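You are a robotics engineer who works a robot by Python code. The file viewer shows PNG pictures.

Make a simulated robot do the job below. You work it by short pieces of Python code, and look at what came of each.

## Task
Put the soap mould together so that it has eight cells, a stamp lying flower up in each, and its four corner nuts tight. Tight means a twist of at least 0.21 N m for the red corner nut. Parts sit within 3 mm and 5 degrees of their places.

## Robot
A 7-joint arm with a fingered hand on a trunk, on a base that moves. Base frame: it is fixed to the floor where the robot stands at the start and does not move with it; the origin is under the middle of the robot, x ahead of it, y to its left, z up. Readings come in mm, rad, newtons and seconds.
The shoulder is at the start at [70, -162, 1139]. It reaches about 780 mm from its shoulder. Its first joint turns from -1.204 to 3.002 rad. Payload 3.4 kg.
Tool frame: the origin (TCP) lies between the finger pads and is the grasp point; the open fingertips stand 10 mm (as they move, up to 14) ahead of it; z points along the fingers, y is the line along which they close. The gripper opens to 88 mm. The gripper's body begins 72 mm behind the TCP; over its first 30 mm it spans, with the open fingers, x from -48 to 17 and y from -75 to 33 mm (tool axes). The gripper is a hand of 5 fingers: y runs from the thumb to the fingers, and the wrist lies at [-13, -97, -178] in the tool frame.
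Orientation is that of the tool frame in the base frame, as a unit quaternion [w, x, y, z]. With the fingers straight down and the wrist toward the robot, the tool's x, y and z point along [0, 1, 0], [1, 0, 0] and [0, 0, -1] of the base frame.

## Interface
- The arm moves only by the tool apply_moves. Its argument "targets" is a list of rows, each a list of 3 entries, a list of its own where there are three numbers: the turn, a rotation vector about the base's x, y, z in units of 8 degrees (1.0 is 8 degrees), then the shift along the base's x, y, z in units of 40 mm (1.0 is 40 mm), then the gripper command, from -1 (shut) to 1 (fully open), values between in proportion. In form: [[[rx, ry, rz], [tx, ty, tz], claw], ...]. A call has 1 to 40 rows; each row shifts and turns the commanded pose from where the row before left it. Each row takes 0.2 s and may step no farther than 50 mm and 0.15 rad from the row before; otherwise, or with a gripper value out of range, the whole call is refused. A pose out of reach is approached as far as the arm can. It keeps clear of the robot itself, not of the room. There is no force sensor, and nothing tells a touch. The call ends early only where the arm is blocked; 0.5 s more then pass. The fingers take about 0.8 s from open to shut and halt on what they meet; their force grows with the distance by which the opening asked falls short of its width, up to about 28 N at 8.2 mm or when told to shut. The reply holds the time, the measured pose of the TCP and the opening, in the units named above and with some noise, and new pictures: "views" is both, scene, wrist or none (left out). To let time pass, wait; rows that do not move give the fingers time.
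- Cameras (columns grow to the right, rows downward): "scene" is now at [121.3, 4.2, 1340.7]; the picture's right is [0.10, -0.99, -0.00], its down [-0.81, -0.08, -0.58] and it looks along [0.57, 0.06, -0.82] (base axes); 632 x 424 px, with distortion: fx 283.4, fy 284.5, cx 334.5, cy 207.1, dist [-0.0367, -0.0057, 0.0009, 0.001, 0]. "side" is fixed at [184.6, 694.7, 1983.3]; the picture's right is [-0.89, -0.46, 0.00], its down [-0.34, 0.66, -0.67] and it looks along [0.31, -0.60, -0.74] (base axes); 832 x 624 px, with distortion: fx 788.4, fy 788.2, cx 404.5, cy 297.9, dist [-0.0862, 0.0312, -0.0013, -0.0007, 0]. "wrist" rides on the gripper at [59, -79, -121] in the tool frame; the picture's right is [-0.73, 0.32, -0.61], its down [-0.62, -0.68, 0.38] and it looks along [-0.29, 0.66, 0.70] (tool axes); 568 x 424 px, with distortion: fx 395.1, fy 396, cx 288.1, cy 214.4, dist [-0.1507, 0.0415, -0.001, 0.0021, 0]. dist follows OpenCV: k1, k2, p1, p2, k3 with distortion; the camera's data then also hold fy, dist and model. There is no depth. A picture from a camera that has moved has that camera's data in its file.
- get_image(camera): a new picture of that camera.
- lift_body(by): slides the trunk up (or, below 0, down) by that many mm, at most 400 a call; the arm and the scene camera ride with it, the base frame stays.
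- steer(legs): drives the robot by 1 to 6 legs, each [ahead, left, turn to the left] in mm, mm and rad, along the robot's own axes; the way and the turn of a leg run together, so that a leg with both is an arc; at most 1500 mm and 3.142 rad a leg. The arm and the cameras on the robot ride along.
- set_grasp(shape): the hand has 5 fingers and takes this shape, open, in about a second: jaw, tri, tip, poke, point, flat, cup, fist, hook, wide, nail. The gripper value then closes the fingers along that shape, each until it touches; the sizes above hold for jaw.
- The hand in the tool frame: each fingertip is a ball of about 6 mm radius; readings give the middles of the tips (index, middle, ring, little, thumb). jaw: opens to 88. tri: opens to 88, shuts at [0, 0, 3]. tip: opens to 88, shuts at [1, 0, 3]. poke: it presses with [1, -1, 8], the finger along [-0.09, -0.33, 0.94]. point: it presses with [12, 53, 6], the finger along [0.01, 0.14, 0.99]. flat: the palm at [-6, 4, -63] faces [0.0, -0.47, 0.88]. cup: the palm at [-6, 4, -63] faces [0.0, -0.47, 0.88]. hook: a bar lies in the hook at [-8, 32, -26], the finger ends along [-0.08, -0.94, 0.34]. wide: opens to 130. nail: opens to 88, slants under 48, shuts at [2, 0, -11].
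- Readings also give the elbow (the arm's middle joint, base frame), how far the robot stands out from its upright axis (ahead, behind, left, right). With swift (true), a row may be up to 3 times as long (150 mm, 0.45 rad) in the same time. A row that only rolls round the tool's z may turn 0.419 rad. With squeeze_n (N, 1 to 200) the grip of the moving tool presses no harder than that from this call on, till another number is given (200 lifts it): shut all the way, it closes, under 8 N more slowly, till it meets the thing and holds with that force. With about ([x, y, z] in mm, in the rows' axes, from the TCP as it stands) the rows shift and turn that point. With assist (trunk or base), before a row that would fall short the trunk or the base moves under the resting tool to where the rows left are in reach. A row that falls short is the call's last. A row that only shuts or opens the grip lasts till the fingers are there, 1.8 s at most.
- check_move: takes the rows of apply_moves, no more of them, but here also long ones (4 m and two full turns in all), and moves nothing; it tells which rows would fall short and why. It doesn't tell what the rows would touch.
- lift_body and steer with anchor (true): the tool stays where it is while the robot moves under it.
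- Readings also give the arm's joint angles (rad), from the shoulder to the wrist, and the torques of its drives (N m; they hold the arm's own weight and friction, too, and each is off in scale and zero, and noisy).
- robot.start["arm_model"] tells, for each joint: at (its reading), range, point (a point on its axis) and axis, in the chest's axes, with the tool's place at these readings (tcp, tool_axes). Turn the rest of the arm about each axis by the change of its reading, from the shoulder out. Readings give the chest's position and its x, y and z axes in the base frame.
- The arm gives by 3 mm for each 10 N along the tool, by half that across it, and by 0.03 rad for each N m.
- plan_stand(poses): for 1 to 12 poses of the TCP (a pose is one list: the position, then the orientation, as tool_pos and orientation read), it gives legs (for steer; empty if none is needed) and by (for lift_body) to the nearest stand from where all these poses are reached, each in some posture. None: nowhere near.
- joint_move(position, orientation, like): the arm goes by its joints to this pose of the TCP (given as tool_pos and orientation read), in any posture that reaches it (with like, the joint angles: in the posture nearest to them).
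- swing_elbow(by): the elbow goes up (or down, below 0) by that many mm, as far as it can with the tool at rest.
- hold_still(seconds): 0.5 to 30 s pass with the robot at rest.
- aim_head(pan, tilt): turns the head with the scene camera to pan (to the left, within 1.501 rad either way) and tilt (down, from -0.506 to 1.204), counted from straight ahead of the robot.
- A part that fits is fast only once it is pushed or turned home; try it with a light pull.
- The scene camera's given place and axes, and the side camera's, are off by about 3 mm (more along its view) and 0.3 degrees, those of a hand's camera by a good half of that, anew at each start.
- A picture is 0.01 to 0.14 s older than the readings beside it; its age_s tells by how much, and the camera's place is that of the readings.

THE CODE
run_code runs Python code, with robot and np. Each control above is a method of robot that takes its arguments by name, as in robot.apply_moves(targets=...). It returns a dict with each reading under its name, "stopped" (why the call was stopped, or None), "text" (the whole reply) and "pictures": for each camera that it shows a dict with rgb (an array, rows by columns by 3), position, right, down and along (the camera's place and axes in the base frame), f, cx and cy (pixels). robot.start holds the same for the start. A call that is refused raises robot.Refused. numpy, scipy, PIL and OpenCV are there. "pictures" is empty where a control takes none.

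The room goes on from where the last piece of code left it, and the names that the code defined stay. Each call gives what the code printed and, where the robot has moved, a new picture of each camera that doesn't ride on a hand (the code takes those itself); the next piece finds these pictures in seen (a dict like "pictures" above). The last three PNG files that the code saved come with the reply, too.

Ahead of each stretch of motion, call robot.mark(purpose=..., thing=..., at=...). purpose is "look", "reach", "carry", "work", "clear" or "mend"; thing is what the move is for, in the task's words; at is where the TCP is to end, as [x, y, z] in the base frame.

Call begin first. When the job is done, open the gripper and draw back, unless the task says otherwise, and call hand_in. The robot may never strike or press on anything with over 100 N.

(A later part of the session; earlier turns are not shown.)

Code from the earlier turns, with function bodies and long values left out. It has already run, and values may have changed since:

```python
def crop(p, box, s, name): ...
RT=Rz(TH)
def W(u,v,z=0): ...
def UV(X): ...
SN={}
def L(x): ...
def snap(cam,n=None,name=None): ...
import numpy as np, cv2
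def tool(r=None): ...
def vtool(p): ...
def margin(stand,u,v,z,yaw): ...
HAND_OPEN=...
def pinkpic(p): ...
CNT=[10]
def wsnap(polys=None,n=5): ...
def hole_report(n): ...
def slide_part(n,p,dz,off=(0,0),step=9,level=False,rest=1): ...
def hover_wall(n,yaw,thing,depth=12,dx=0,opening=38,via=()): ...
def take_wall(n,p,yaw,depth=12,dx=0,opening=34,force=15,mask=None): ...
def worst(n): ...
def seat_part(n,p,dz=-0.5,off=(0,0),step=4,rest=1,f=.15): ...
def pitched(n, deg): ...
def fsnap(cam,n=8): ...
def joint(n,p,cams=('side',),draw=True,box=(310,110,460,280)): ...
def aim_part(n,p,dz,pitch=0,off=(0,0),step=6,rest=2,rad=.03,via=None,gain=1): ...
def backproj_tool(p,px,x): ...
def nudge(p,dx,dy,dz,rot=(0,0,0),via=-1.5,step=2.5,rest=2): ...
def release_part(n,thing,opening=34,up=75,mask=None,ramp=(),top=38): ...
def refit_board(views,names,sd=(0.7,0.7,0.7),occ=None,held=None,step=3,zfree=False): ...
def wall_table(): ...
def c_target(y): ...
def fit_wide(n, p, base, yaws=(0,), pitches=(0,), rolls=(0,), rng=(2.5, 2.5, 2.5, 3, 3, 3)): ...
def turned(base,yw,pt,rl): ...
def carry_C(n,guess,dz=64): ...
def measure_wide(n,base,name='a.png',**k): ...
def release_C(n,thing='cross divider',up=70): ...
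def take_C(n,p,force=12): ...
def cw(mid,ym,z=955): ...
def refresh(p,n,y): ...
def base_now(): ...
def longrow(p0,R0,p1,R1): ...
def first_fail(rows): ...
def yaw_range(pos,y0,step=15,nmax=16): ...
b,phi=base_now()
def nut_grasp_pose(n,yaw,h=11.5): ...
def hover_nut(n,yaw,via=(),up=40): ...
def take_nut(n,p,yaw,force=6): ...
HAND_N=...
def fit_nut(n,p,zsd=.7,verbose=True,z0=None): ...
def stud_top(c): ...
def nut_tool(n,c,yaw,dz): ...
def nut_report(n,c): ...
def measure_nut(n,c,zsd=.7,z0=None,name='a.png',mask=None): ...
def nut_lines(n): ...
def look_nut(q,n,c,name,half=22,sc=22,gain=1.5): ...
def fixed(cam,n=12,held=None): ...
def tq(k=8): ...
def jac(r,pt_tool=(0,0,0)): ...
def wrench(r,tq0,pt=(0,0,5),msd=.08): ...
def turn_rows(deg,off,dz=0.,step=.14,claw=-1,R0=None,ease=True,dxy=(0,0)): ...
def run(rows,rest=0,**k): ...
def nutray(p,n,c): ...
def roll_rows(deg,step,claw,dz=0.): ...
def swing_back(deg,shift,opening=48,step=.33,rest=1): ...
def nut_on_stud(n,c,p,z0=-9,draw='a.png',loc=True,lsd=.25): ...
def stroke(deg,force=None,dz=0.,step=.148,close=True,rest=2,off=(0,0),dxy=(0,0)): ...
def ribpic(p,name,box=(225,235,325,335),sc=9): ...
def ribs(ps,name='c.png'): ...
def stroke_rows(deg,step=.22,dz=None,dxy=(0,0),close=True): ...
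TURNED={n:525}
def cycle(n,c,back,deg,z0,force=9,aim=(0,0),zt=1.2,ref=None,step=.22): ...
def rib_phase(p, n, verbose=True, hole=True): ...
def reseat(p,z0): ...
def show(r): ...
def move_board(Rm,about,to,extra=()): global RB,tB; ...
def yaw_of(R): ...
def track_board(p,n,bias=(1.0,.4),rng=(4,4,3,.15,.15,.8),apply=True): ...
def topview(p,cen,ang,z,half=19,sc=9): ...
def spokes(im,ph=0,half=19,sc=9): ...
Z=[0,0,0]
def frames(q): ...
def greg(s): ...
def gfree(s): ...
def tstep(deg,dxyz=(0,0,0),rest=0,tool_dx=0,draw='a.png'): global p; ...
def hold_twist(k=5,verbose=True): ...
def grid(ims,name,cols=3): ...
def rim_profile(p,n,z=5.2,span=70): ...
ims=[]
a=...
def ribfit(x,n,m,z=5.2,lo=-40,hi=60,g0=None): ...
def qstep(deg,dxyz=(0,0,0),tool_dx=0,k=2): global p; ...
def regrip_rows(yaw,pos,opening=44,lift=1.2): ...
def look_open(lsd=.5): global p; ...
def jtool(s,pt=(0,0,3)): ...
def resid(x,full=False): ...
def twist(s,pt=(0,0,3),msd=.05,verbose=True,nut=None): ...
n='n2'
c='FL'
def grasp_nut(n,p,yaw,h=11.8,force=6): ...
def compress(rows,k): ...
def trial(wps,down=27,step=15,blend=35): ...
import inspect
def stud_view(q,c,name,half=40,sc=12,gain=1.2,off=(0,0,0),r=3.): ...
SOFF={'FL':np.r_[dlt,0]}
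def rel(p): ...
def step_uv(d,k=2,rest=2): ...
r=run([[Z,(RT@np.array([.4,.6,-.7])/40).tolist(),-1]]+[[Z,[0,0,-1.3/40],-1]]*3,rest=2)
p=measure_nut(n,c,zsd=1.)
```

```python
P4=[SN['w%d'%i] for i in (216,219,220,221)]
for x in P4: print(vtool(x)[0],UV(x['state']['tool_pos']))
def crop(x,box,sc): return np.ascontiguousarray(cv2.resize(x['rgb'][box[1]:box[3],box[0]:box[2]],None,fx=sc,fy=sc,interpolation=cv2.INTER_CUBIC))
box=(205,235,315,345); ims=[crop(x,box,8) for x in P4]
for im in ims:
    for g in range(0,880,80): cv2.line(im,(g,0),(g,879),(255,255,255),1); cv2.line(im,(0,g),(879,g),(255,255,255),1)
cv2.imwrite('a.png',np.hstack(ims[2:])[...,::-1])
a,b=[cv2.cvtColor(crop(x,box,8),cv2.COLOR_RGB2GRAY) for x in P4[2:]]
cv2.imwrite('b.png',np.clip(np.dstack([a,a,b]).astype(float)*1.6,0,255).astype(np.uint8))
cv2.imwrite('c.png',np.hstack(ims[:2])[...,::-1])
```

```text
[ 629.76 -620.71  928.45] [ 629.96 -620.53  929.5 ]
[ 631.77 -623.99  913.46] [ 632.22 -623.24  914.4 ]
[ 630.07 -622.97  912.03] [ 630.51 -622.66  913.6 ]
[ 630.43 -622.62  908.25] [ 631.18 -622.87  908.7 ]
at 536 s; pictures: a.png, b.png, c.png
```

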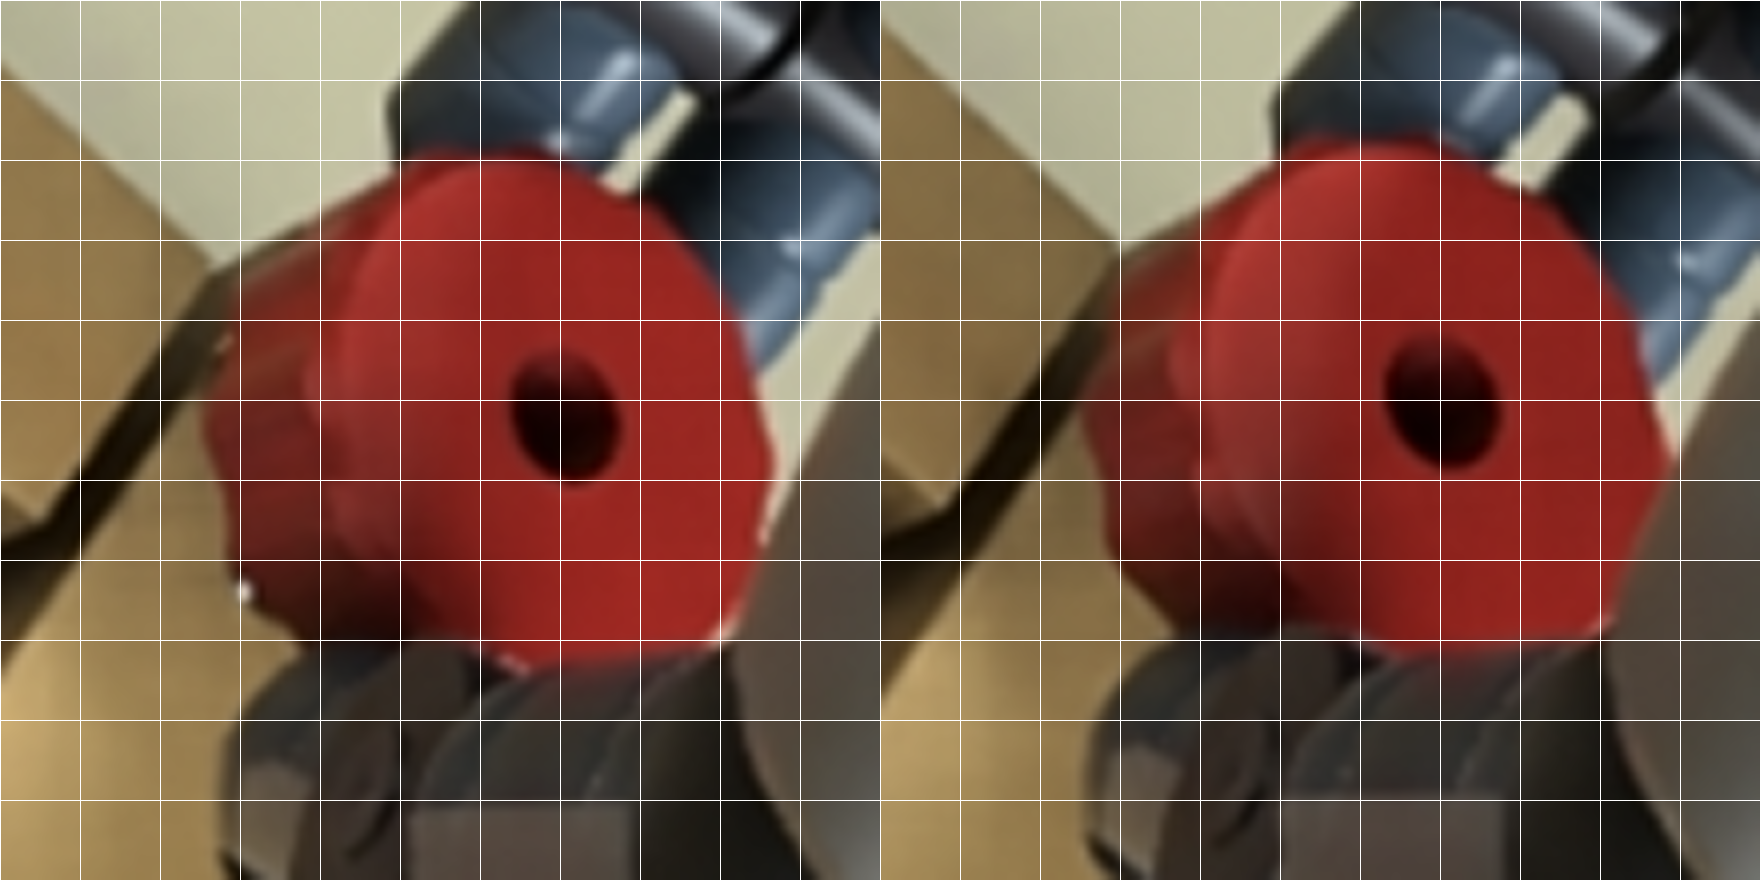

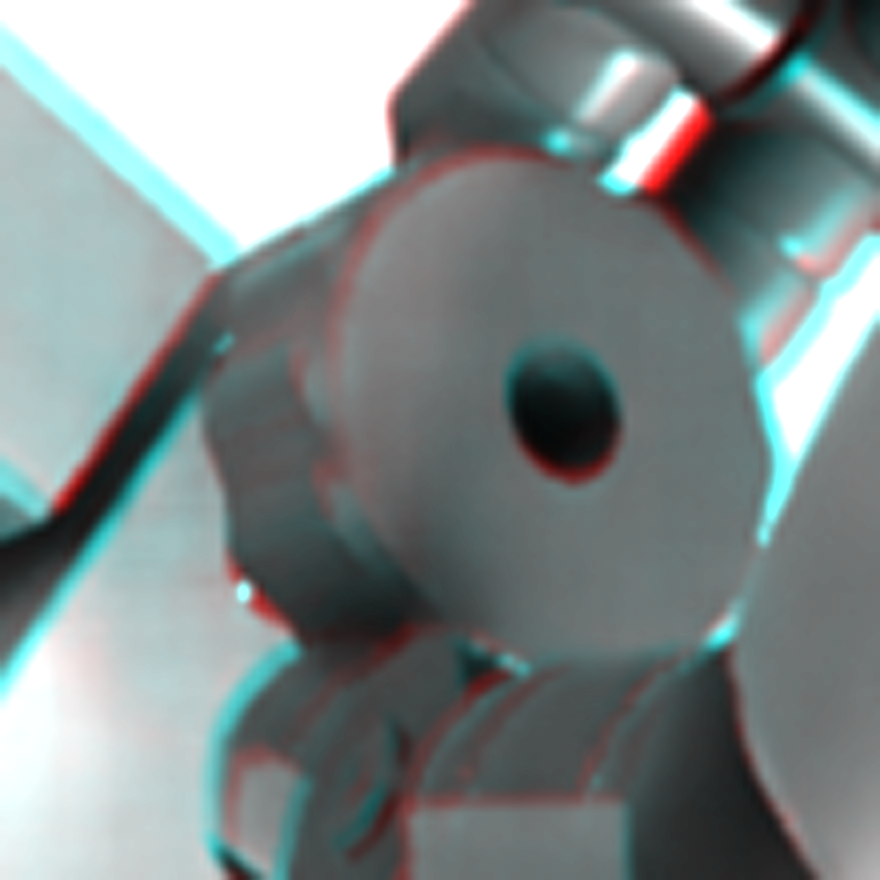

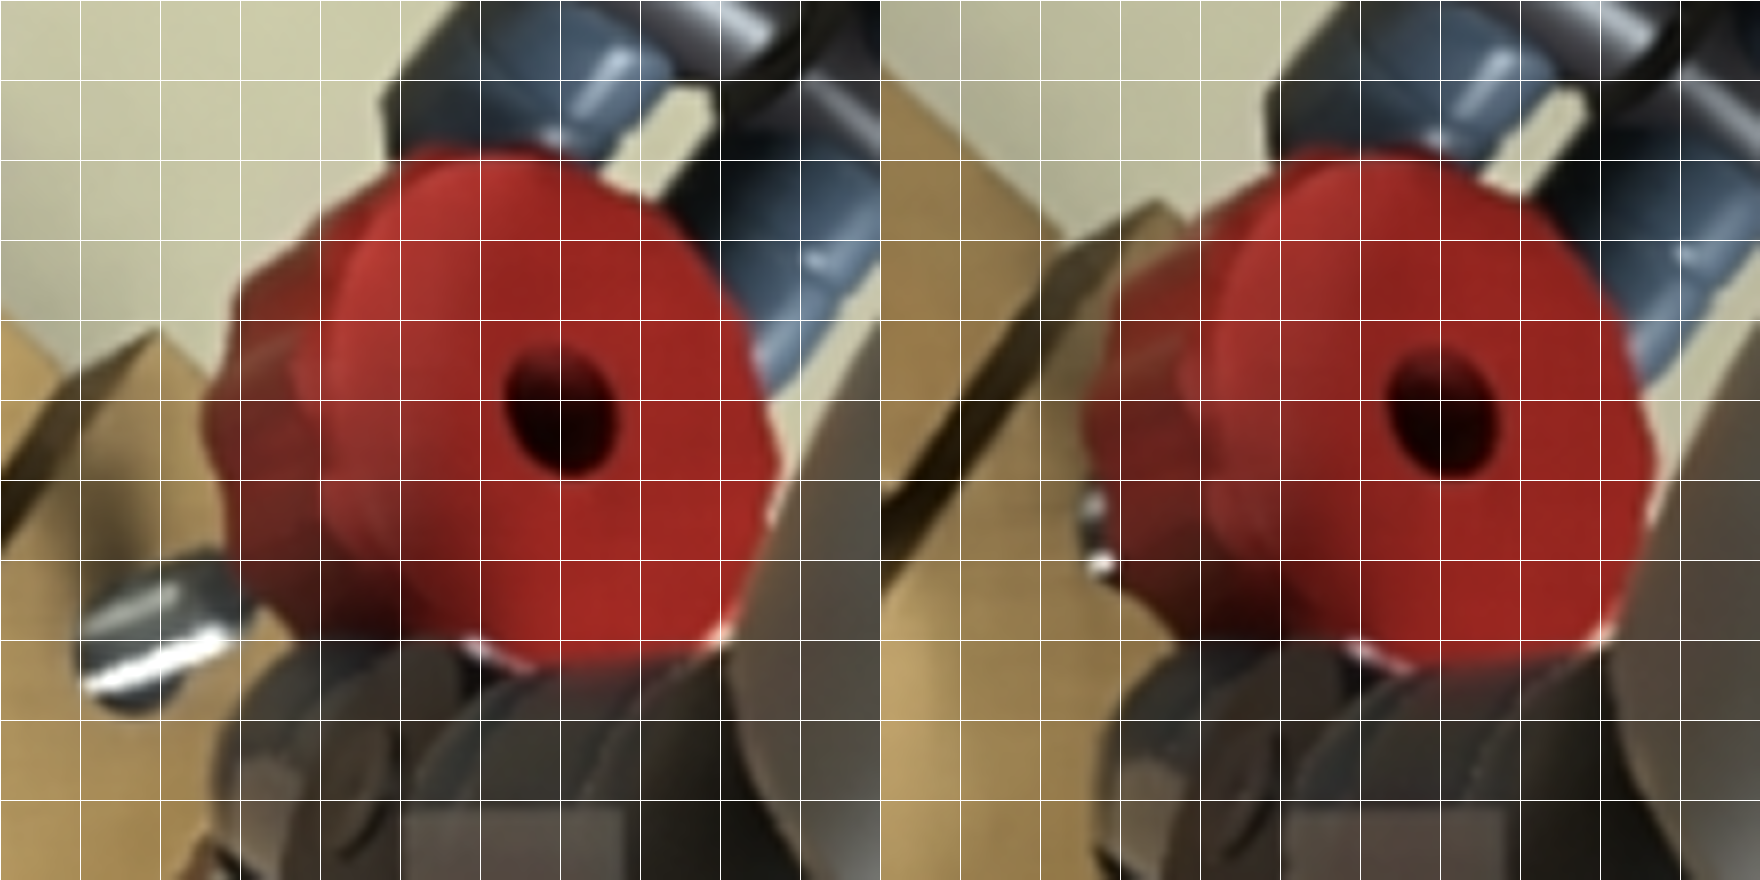

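```python
r=step_uv([1.3,.9,0.],k=3)
p=measure_nut(n,c,zsd=1.); rel(p); twist(r)
ims=[crop(x,box,8) for x in (P4[3],p)]
for im in ims:
    for g in range(0,880,80): cv2.line(im,(g,0),(g,879),(255,255,255),1); cv2.line(im,(0,g),(879,g),(255,255,255),1)
cv2.imwrite('a.png',np.hstack(ims)[...,::-1]); print(vtool(p)[0])
```

```text
t 537.3 stop None tcp(uv) [ 632.9  -621.57  906.9 ] rpy [-0.14 -0.09 90.08] gap 19.4 base [ 136.5  -275.08] 20.74 chest z 1178.9
   q [1.213, 1.552, -1.566, 1.166, 2.372, -1.34, -1.812] tq [4.73, 3.67, 3.88, -0.35, 0.49, 0.02, 0.03] elbow [ 398.78 -675.34 1165.4 ]
   tips [[7.5, 16.4, 3.6], [-7.2, 14.9, 2.5]] [-0.5, -19.0, 2.6] roll room [1.047, 0.0]
nut [34, 34, 34, 34, 34] n=50 med 0.17 bottom in tool [ 0.52 -1.1  10.85] axis tilt [0.66 1.46] sd [0.5  0.61 0.76 0.9  0.59]
locate [187, 187, 187, 187, 174] n=567 med 0.25 inl 0.67 [-0.9   1.1  -0.52  0.04 -0.17  0.05] sd [0.17 0.15 0.09]
   nut bottom off stud tip (board axes) [-0.41  0.37 -3.59] tilt [-0.86  1.3 ]
   nut off the stud (u,v,z) [ 0.89  0.55 -3.59]
   t 537.3 F [-0.4 -0.5 -0.5] M [ 0.03 -0.  ] TWIST 0.00 +- 0.04 res [ 0.5  1.   0.4  1.8 -0.8  0.4  0.3] gap 19.4
[ 632.31 -621.51  906.29]
at 537 s; pictures: scene, side, a.png
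```

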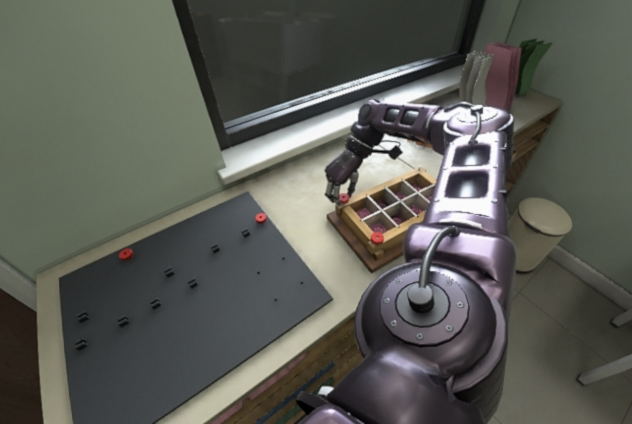

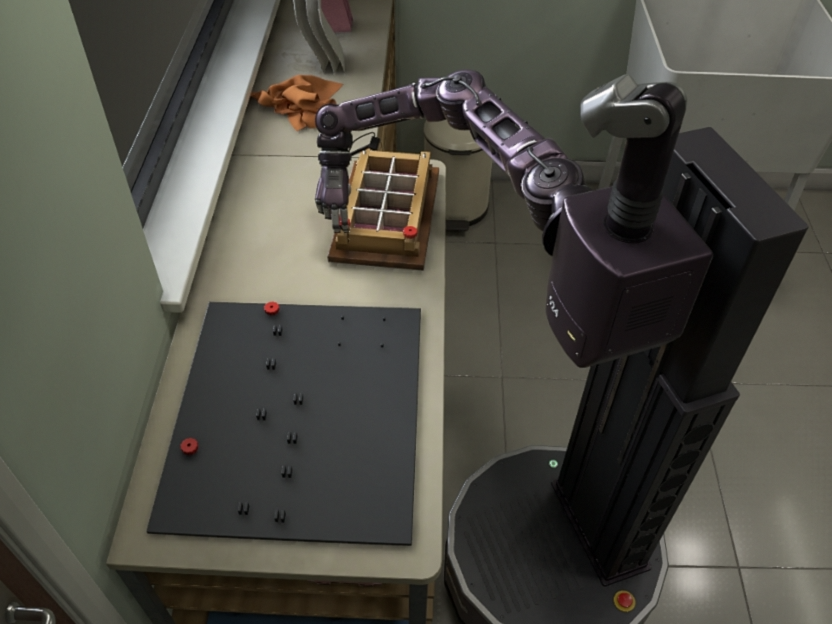

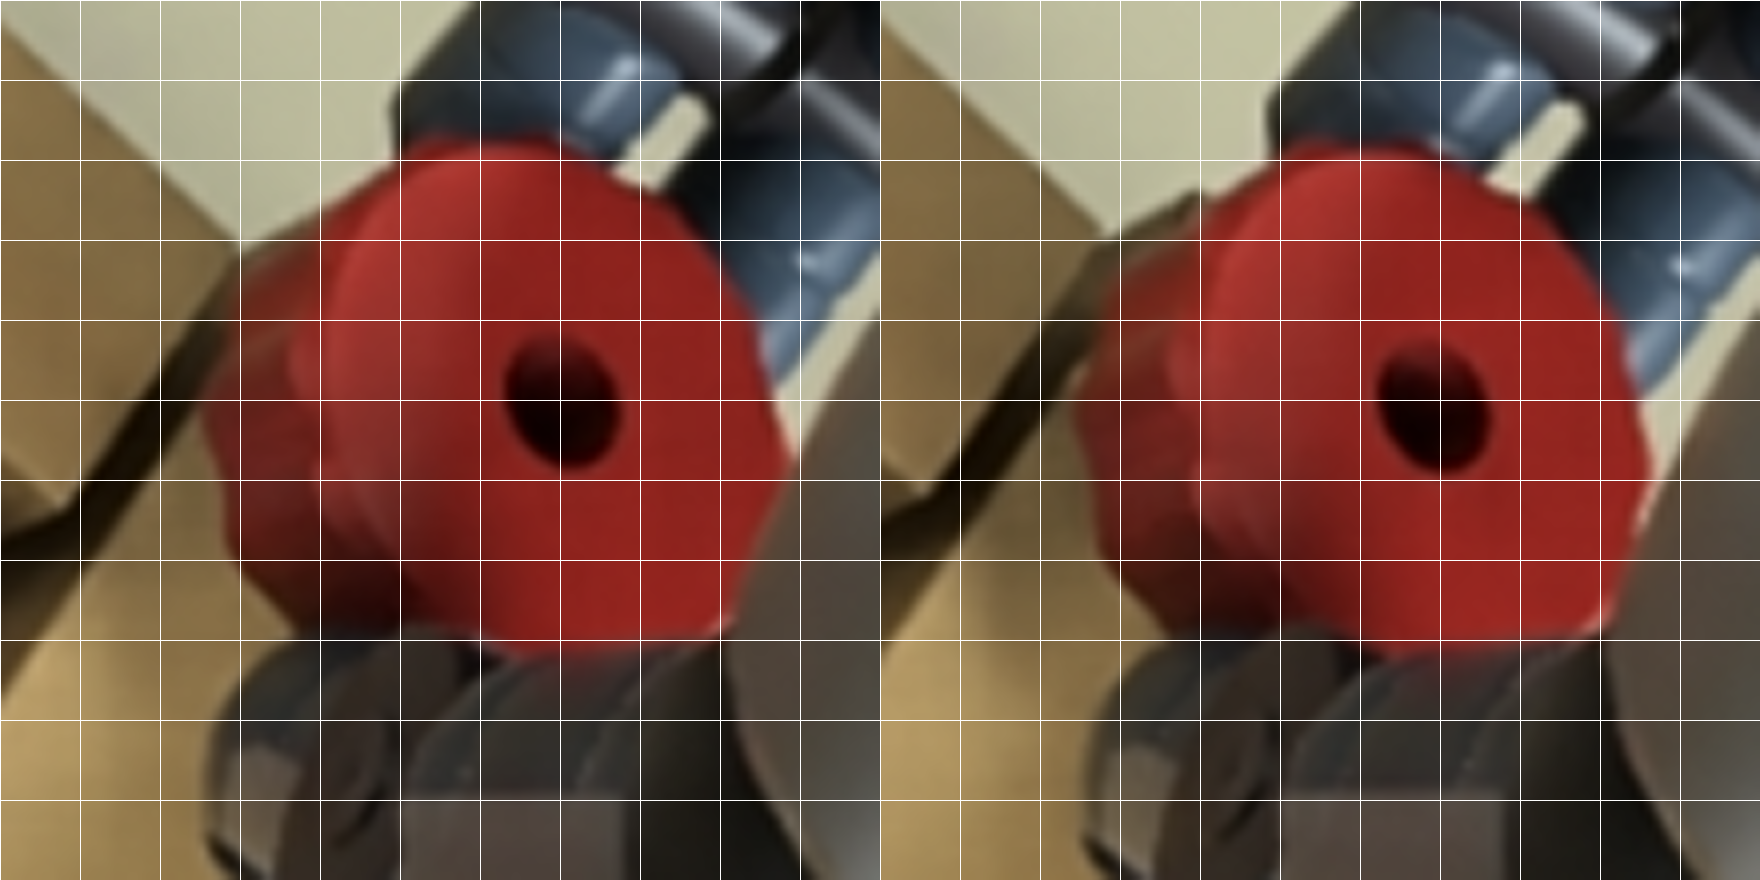

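```python
SOFF['FL']=np.array([-.5,.4,0])
r=run([[Z,(RT@np.array([-.2,-.2,-1.9])/40).tolist(),-1]]*3,rest=1); twist(r)
p=wsnap(HAND_N); d,it=nut_on_stud(n,c,p,z0=-8)
print(first_fail([[[0,0,-10/8],Z,-1]]*36))
```

```text
t 538.2 stop None tcp(uv) [ 630.82 -621.04  901.4 ] rpy [-0.25 -0.06 90.08] gap 20.8 base [ 136.5  -275.08] 20.74 chest z 1178.1
   q [1.201, 1.55, -1.574, 1.166, 2.384, -1.325, -1.826] tq [3.74, 3.86, 3.32, -0.26, 0.29, -0.15, 0.08] elbow [ 397.13 -673.9  1168.3 ]
   tips [[6.7, 16.2, 3.4], [-7.2, 14.9, 2.5]] [-2.1, -19.0, 3.9] roll room [1.047, 0.0]
   t 538.2 F [ 1.  -0.4  0.6] M [ 0.02 -0.  ] TWIST 0.03 +- 0.04 res [-0.5  1.1  0.9  1.7 -0.7  0.4  0.3] gap 20.8
locate [182, 181, 181, 136, 114] n=562 med 0.27 inl 0.69 [-1.77  1.45 -0.58 -0.01 -0.18  0.  ] sd [0.16 0.14 0.09]
   nut [35, 35, 35, 35, 34] n=66 med 0.20 off tip [-0.84  0.38 -7.65] sd [0.14 0.2  0.28] in tool [ 0.22 -1.06 10.49] vtool [ 631.57 -621.51  901.87]
(28, '(row 28: joint 1, 5, 6 at its end (1 is at the shoulder); sh')
at 538 s; pictures: scene, side, a.png
```

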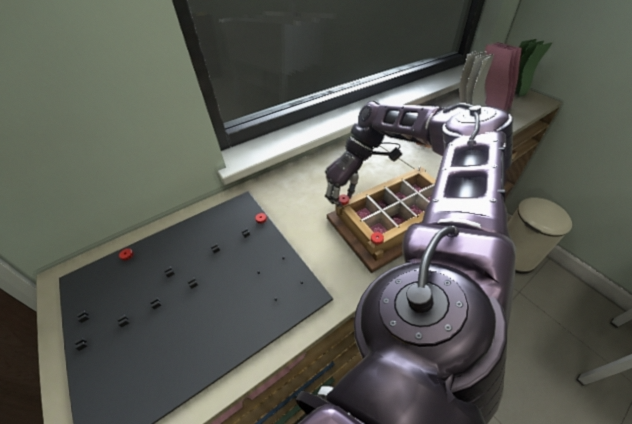

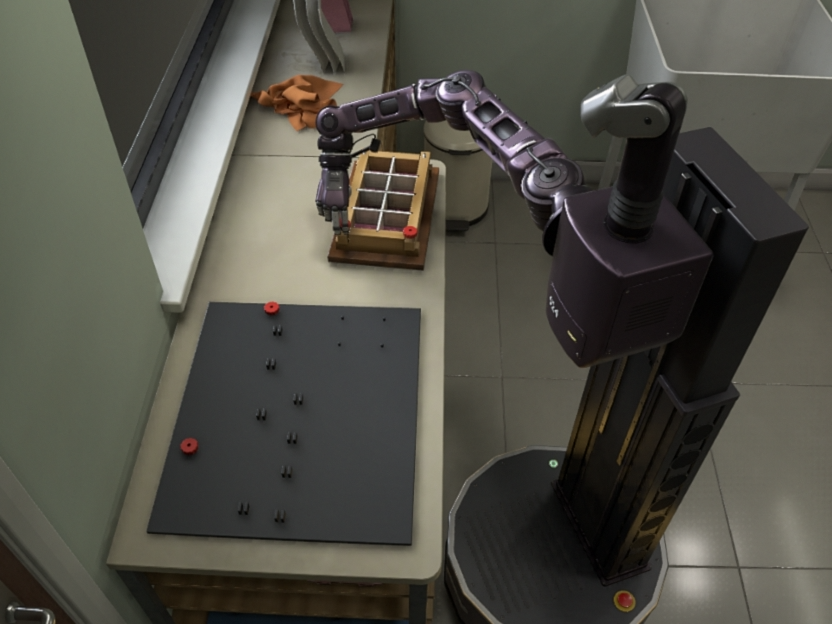

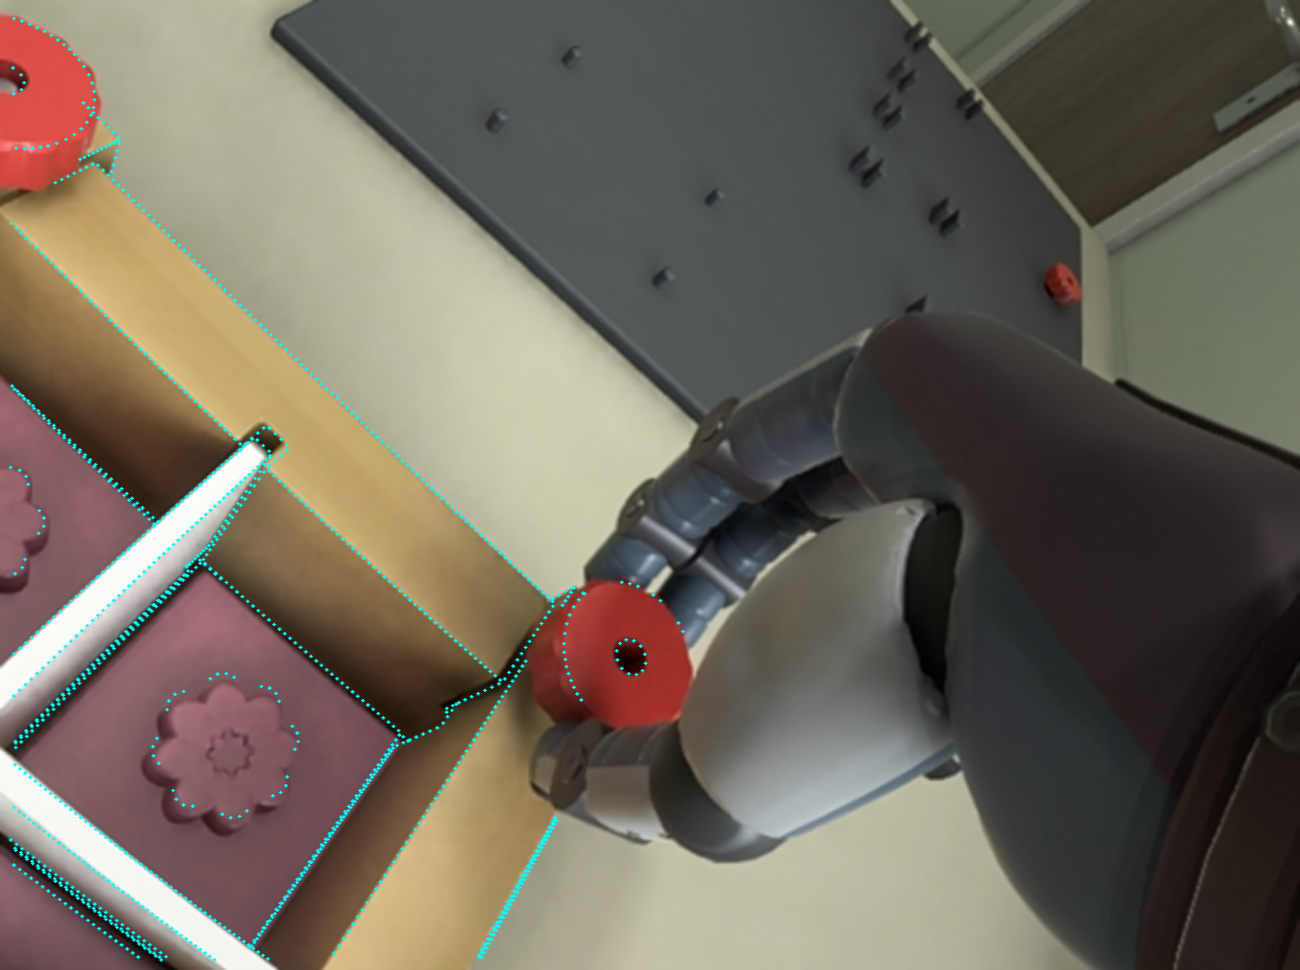

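```python
robot.mark(purpose='work',thing='corner nut',at=L(W(*(stud_top(c)+[0,0,1]))))
TURNED[n]=0
r=run(stroke_rows(260,dz=-1.6,dxy=(.2,-1.0),close=False),rest=1,squeeze_n=9); TURNED[n]+=260; twist(r)
p=wsnap(HAND_N); d,it=nut_on_stud(n,c,p,z0=-8.5)
print(first_fail([[[0,0,10/8],Z,.1]]*36))
```

```text
t 541.8 stop None tcp(uv) [ 631.2  -623.54  900.  ] rpy [ -0.15  -0.05 -62.38] gap 20.9 base [ 136.5  -275.08] 20.74 chest z 1183.7
   q [1.07, 1.623, -1.473, 1.986, 0.796, -1.428, 2.005] tq [5.15, 2.42, 4.59, 1.46, -0.66, 0.61, 0.17] elbow [ 377.47 -687.11 1178.1 ]
   tips [[7.2, 15.8, 2.4], [-7.4, 14.2, 2.6]] [-1.6, -19.1, 1.8] roll room [0.0, -1.222]
   t 541.8 F [ 4.2 -1.4  1. ] M [-0.01  0.02] TWIST 0.02 +- 0.04 res [ 0.9  1.1 -0.9  0.7 -0.4  0.3  0.2] gap 20.9
locate [149, 149, 149, 149, 131] n=288 med 0.24 inl 0.82 [ 1.93  1.38  1.51 -0.02  0.03  0.02] sd [0.28 0.15 0.17]
   nut [43, 43, 43, 43, 43] n=68 med 0.19 off tip [-0.37  0.08 -8.66] sd [0.09 0.22 0.29] in tool [-0.82 -0.13 11.65] vtool [ 632.62 -622.61  902.01]
(18, '(row 18: joint 6 at its end (1 is at the shoulder); short by')
at 542 s; pictures: scene, side, a.png
```

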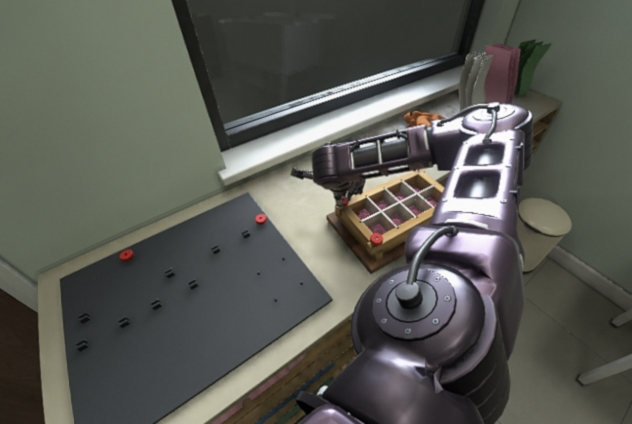

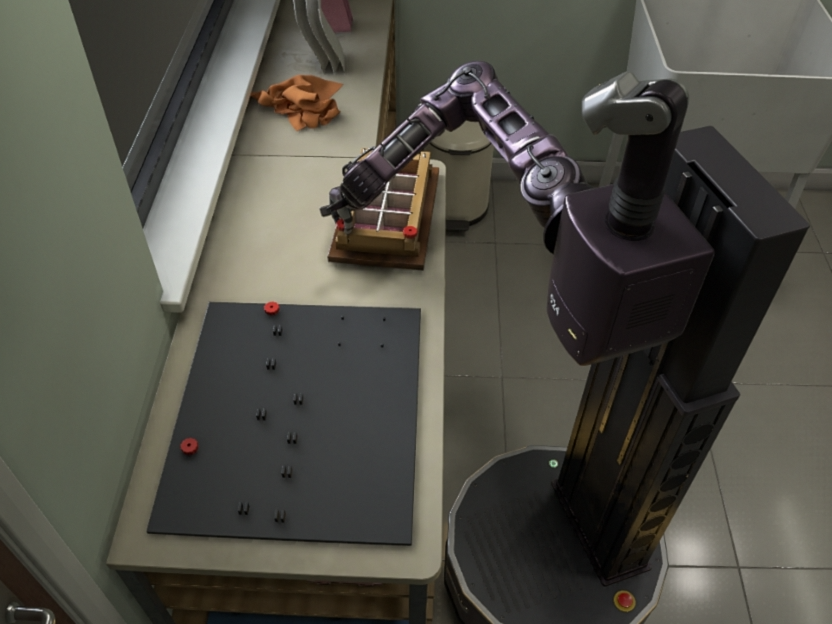

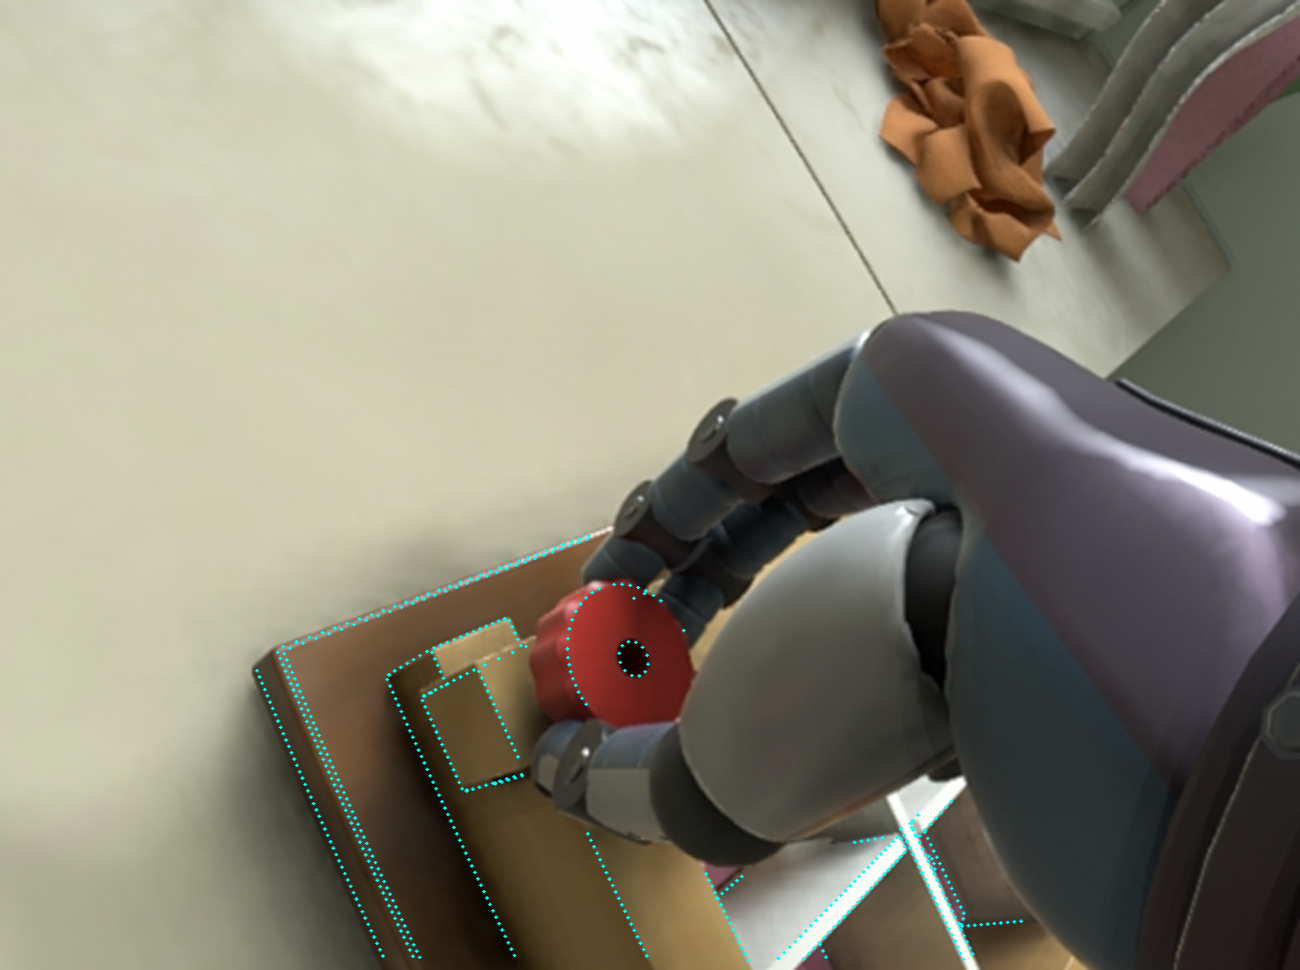

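```python
print(r['text']); TURNED[n]=152
print(robot.start['arm_model'])
```

```text
time: 541.8
tool_pos: [836.1, -296.9, 900.0]
orientation: [0.001, 0.896, 0.444, -0.001]
finger_gap: 20.9
shape: tri
fingertips: [[7.2, 15.8, 2.4], [-7.4, 14.2, 2.6], [-21.2, -2.8, -54.7], [-30.6, -4.4, -59.6], [-1.6, -19.1, 1.8]]
joint angles: [1.07, 1.623, -1.473, 1.986, 0.796, -1.428, 2.005]
joint torques: [5.15, 2.42, 4.59, 1.46, -0.66, 0.61, 0.17]
elbow: [633.3, -462.1, 1178.1]
out of reach, approached as far as the arm can: row 14 (row 14: joint 6 at its end (1 is at the shoulder); short by 1.0 mm and 0.157 rad)
joints allow a turn about the tool's z of: [0.0, -1.222]
trunk travel left (down, up): [-666.0, 274.0]
robot x, y, heading: [240.3, -191.2, 0.8]
stands out: [405.0, 261.0, 261.0, 552.0]
chest position: [241.3, -190.8, 1183.7]
chest axes: [[0.7001, 0.714, 0.001], [-0.714, 0.7001, 0.0028], [0.0013, -0.0026, 1.0]]
head pan, tilt: [-1.002, 0.798]
{'at': [0.90408, 2.0944, -0.71698, 2.01236, 1.91114, -1.01247, 0.08604], 'range': [[-1.15192, 2.96706], [-0.40143, 2.56563], [-2.56563, 2.56563], [0.03491, 2.51327], [-2.86234, 2.86234], [-1.41372, 1.41372], [-3.00197, 3.00197]], 'point': [[70.5, -92.3, 0.2], [70.5, -158.9, 0.4], [34.1, -239.1, 29.2], [-24.8, -435.6, 103.4], [59.2, -455.8, 121.5], [235.6, -442.8, 136.5], [268.7, -442.9, 92.6]], 'axis': [[0.0, -1.0, 0.0024], [-0.6188, -0.0019, -0.7856], [-0.3928, -0.8653, 0.3114], [-0.1062, 0.3791, 0.9192], [0.9937, 0.0732, 0.0846], [0.0687, -0.9961, 0.0556], [0.6014, -0.0031, -0.7989]], 'slides': [False, False, False, False, False, False, False], 'tcp': [332.4, -430.9, -41.4], 'tool_axes': [[0.0, 1.0, -0.0039], [1.0, 0.0, -0.0005], [-0.0005, -0.0039, -1.0]]}
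at 542 s; pictures: none, as the robot has not moved
```

```python
b,phi=base_now()
for dz in (45,100,150,200,250):
    print(dz,''.join({0:'.',.05:'-',.15:'+',.25:'#'}[margin((b[0],b[1],phi,dz),631.5,-623,900,y)] for y in range(150,-241,-10)))
```

```text
45 ......-####################++--.........
100 .....-+################+--..............
150 .....-+####.+#########+++-----..........
200 ......-##################+++++--........
250 ........#####################+-.........
at 542 s; pictures: none, as the robot has not moved
```

```python
r=run([[Z,Z,48/44-1],[Z,[0,0,5/40],48/44-1]])
r=robot.lift_body(by=145,anchor=True); show(r); print(r['stopped'],r['joints allow a turn about the tool\'s z of'])
p=wsnap(HAND_OPEN); d,it=nut_on_stud(n,c,p,z0=-8.5)
print(first_fail([[[0,0,10/8],Z,.1]]*36)); print(first_fail([[[0,0,-10/8],Z,.1]]*36))
```

```text
t 543.5 stop None tcp(uv) [ 631.38 -621.97  905.6 ] rpy [ -0.21   0.1  -62.23] gap 47.6 base [ 136.5  -275.08] 20.74 chest z 1184.8
   q [0.981, 1.627, -1.379, 1.988, 0.806, -1.426, 2.0] tq [3.88, 4.06, 4.05, 0.15, -0.58, -0.07, 0.03] elbow [ 379.66 -683.38 1185.7 ]
   tips [[7.3, 29.6, 2.8], [-7.9, 30.0, 2.8]] [-0.1, -31.1, 2.8] roll room [0.0, -1.222]
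t 548.6 stop None tcp(uv) [ 631.52 -621.92  905.1 ] rpy [ -0.26   0.26 -62.23] gap 47.6 base [ 136.5  -275.08] 20.74 chest z 1329.5
   q [0.62, 1.365, -1.37, 1.679, 0.581, -1.176, 2.217] tq [4.81, 6.5, 3.13, 0.81, -0.5, -0.2, 0.06] elbow [ 416.49 -655.91 1255.3 ]
Traceback (most recent call last):
  File "code259", line 2, in <module>
    r=robot.lift_body(by=145,anchor=True); show(r); print(r['stopped'],r['joints allow a turn about the tool\'s z of'])
                                                                       ~^^^^^^^^^^^^^^^^^^^^^^^^^^^^^^^^^^^^^^^^^^^^^^
KeyError: "joints allow a turn about the tool's z of"
at 549 s; pictures: scene, side
```

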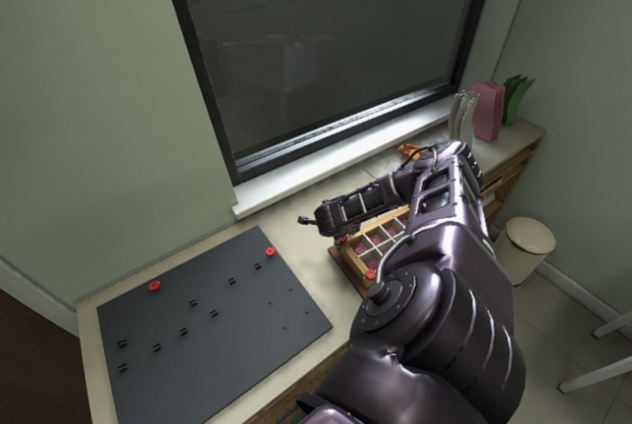

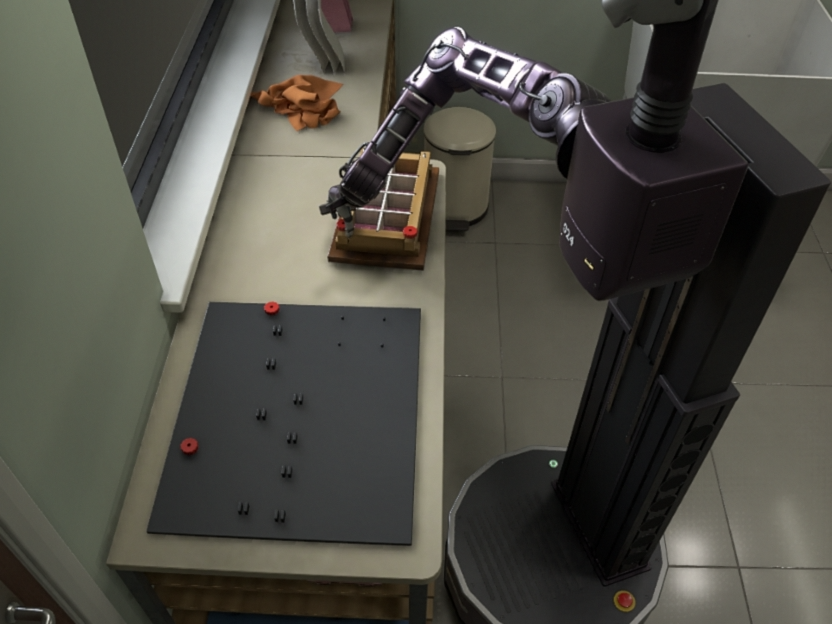

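```python
p=wsnap(HAND_OPEN); d,it=nut_on_stud(n,c,p,z0=-8.5)
print(first_fail([[[0,0,10/8],Z,.1]]*36)); print(first_fail([[[0,0,-10/8],Z,.1]]*36))
for back in (120,130,140,150,160):
    rows=[[[0,0,back/8/8],Z,.1]]*8+[[[0,0,-10/8],Z,.1]]*32; k,why=first_fail(rows); print(back,k and (k-9)*10,why)
```

```text
locate [133, 133, 133, 133, 83] n=261 med 0.22 inl 0.84 [ 3.62  1.08  1.48  0.06 -0.1  -0.06] sd [0.29 0.17 0.19]
   nut [62, 62, 62, 62, 62] n=93 med 0.19 off tip [-0.24 -0.15 -9.14] sd [0.09 0.21 0.28] in tool [-2.13  0.77 16.83] vtool [ 633.52 -621.52  906.71]
(18, '(row 18: joint 6 at its end (1 is at the shoulder); short by')
(12, '(row 12: joint 3, 6 at its end (1 is at the shoulder); short')
120 230 (row 32: joint 3, 6 at its end (1 is at the shoulder); short
130 240 (row 33: joint 3, 6 at its end (1 is at the shoulder); short
140 250 (row 34: joint 3, 6 at its end (1 is at the shoulder); short
150 260 (row 35: joint 3, 6 at its end (1 is at the shoulder); short
160 270 (row 36: joint 3, 6 at its end (1 is at the shoulder); short
at 549 s; pictures: scene, side, a.png
```

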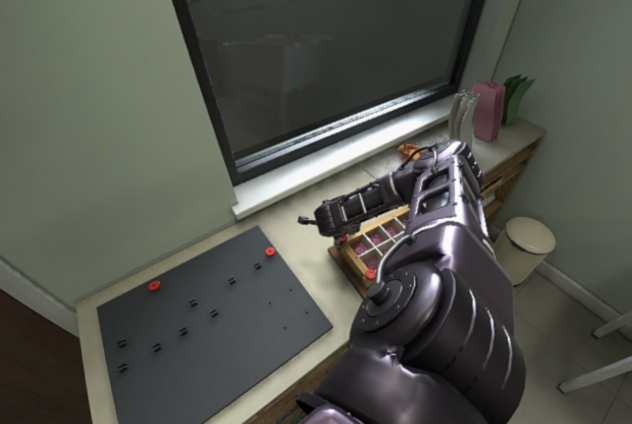

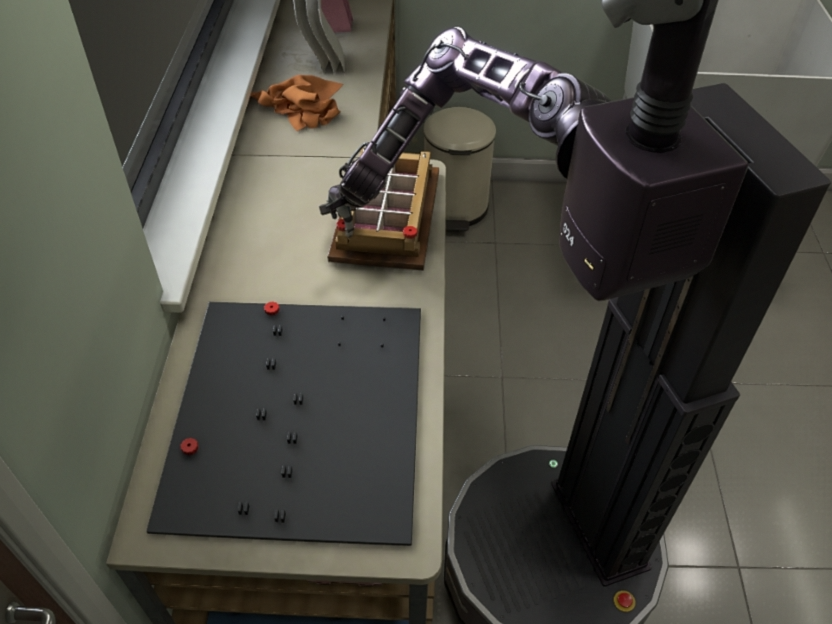

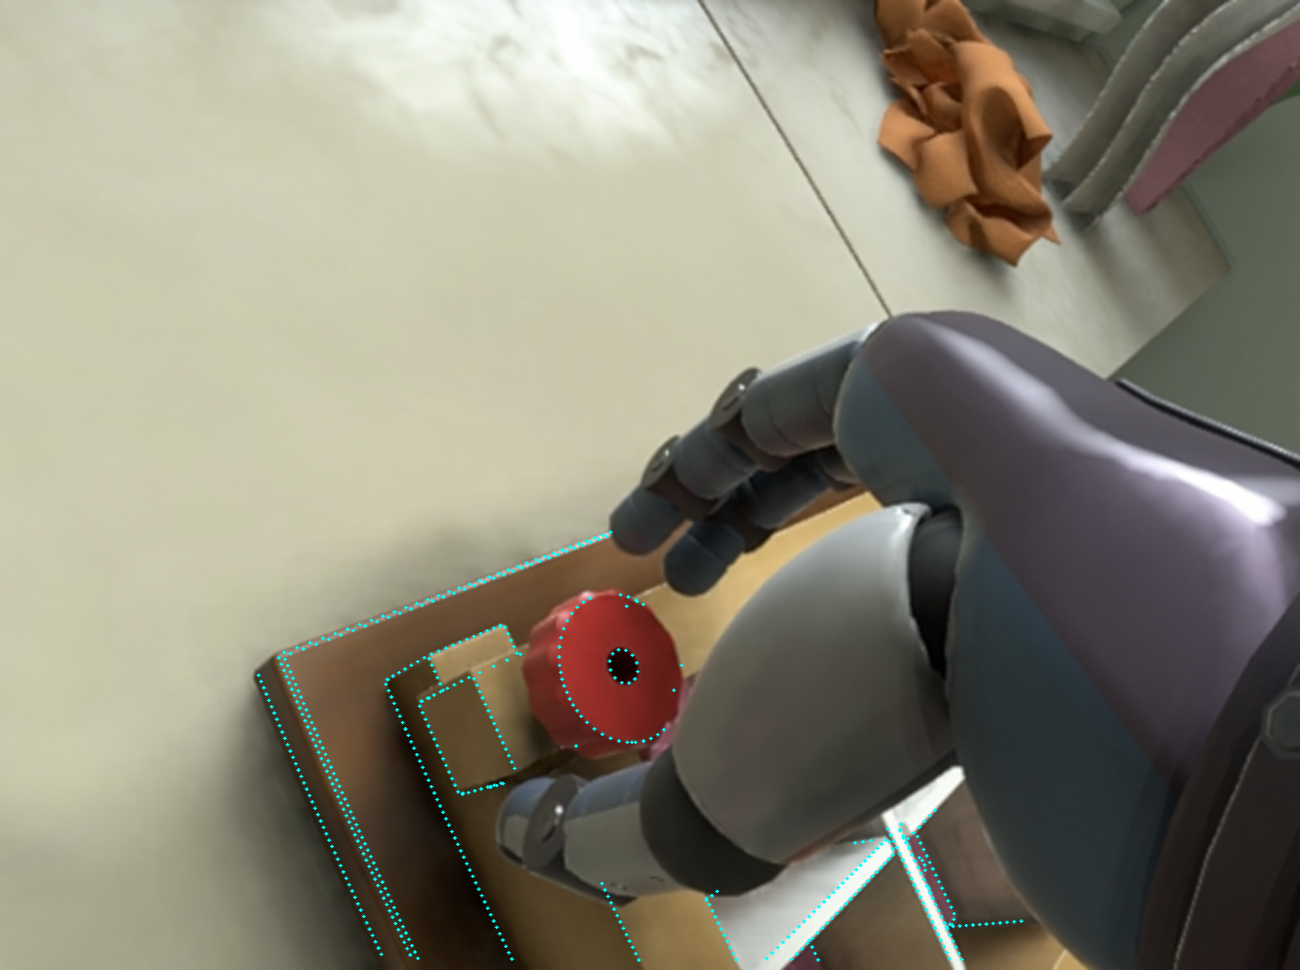

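```python
def cyc(back,deg,z0,aim=(-.9,.1),zt=1.4,force=9,step=.22,clip=5):
    tgt=stud_top(c)+[aim[0],aim[1],zt]
    r=swing_back(back,np.clip(tgt-tool()[0],-clip,clip)*.8,rest=0)
    p0=wsnap(HAND_OPEN,n=3); d,it=nut_on_stud(n,c,p0,z0=z0,draw=None)
    assert not r['stopped'] and 'out of reach' not in r['text'] and np.linalg.norm(it[:2]-[-.8,-.3])<3.2
    y0=yaw_of(tool()[1]); dxy=np.clip((tgt-tool()[0])[:2],-2,2)*.6
    r=run(stroke_rows(deg,dxy=dxy,step=step),rest=1,squeeze_n=force); did=(y0-yaw_of(tool()[1])-deg+180)%360-180+deg; TURNED[n]+=did; twist(r)
    p=wsnap(HAND_N); d,it=nut_on_stud(n,c,p,z0=z0-deg/360); print('did',did,'turned',TURNED[n],'short' if 'out of reach' in r['text'] else ''); return p0,p
p0,p=cyc(152,250,-8.6)
```

```text
t 552.4 stop None tcp(uv) [ 632.15 -625.75  901.1 ] rpy [ 0.11 -0.02 89.72] gap 47.6 base [ 136.5  -275.08] 20.74 chest z 1331.6
   q [0.398, 1.101, -0.621, 0.639, -1.082, 1.389, 1.065] tq [5.31, 8.3, 2.67, 0.58, 0.66, 0.21, 0.03] elbow [ 430.31 -622.41 1199.  ]
   tips [[7.3, 29.6, 2.8], [-7.9, 30.0, 2.8]] [-0.1, -31.1, 2.8] roll room [2.967, 0.0]
locate [182, 182, 182, 182, 163] n=576 med 0.28 inl 0.69 [-0.52  0.98 -2.04  0.03 -0.15  0.04] sd [0.16 0.15 0.1 ]
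   nut [23, 23, 23, 23, 22] n=53 med 0.43 off tip [-0.28  0.13 -9.25] sd [0.16 0.2  0.34] in tool [-0.91  1.83 10.81] vtool [ 631.01 -624.69  900.59]
t 559.6 stop None tcp(uv) [ 631.45 -620.89  902.4 ] rpy [  -0.04    0.11 -160.49] gap 20.2 base [ 136.5  -275.08] 20.74 chest z 1331.8
   q [1.258, 0.916, -2.311, 0.756, 2.068, -1.408, 2.875] tq [9.3, 3.27, 0.96, -3.02, -0.99, -0.14, 0.14] elbow [ 516.01 -548.6  1251.6 ]
   tips [[6.6, 17.1, 3.2], [-6.5, 15.8, 3.9]] [-0.9, -18.4, 3.3] roll room [0.0, -2.793]
   t 559.6 F [ 2.5 -0.4 -0.3] M [-0.    0.03] TWIST 0.01 +- 0.04 res [ 0.2  1.2  1.3  1.9 -1.   0.1  0.5] gap 20.2
locate [262, 261, 261, 261, 249] n=885 med 0.31 inl 0.69 [ 0.4   0.68 -0.02 -0.07 -0.24  0.3 ] sd [0.1  0.19 0.14]
   nut [26, 26, 26, 26, 13] n=50 med 0.24 off tip [ 0.01  0.6  -6.65] sd [0.24 0.12 0.38] in tool [ 0.72 -1.17  7.85] vtool [ 630.86 -622.13  900.22]
did 250.21107733542522 turned 402.2110773354252
at 560 s; pictures: scene, side, a.png
```

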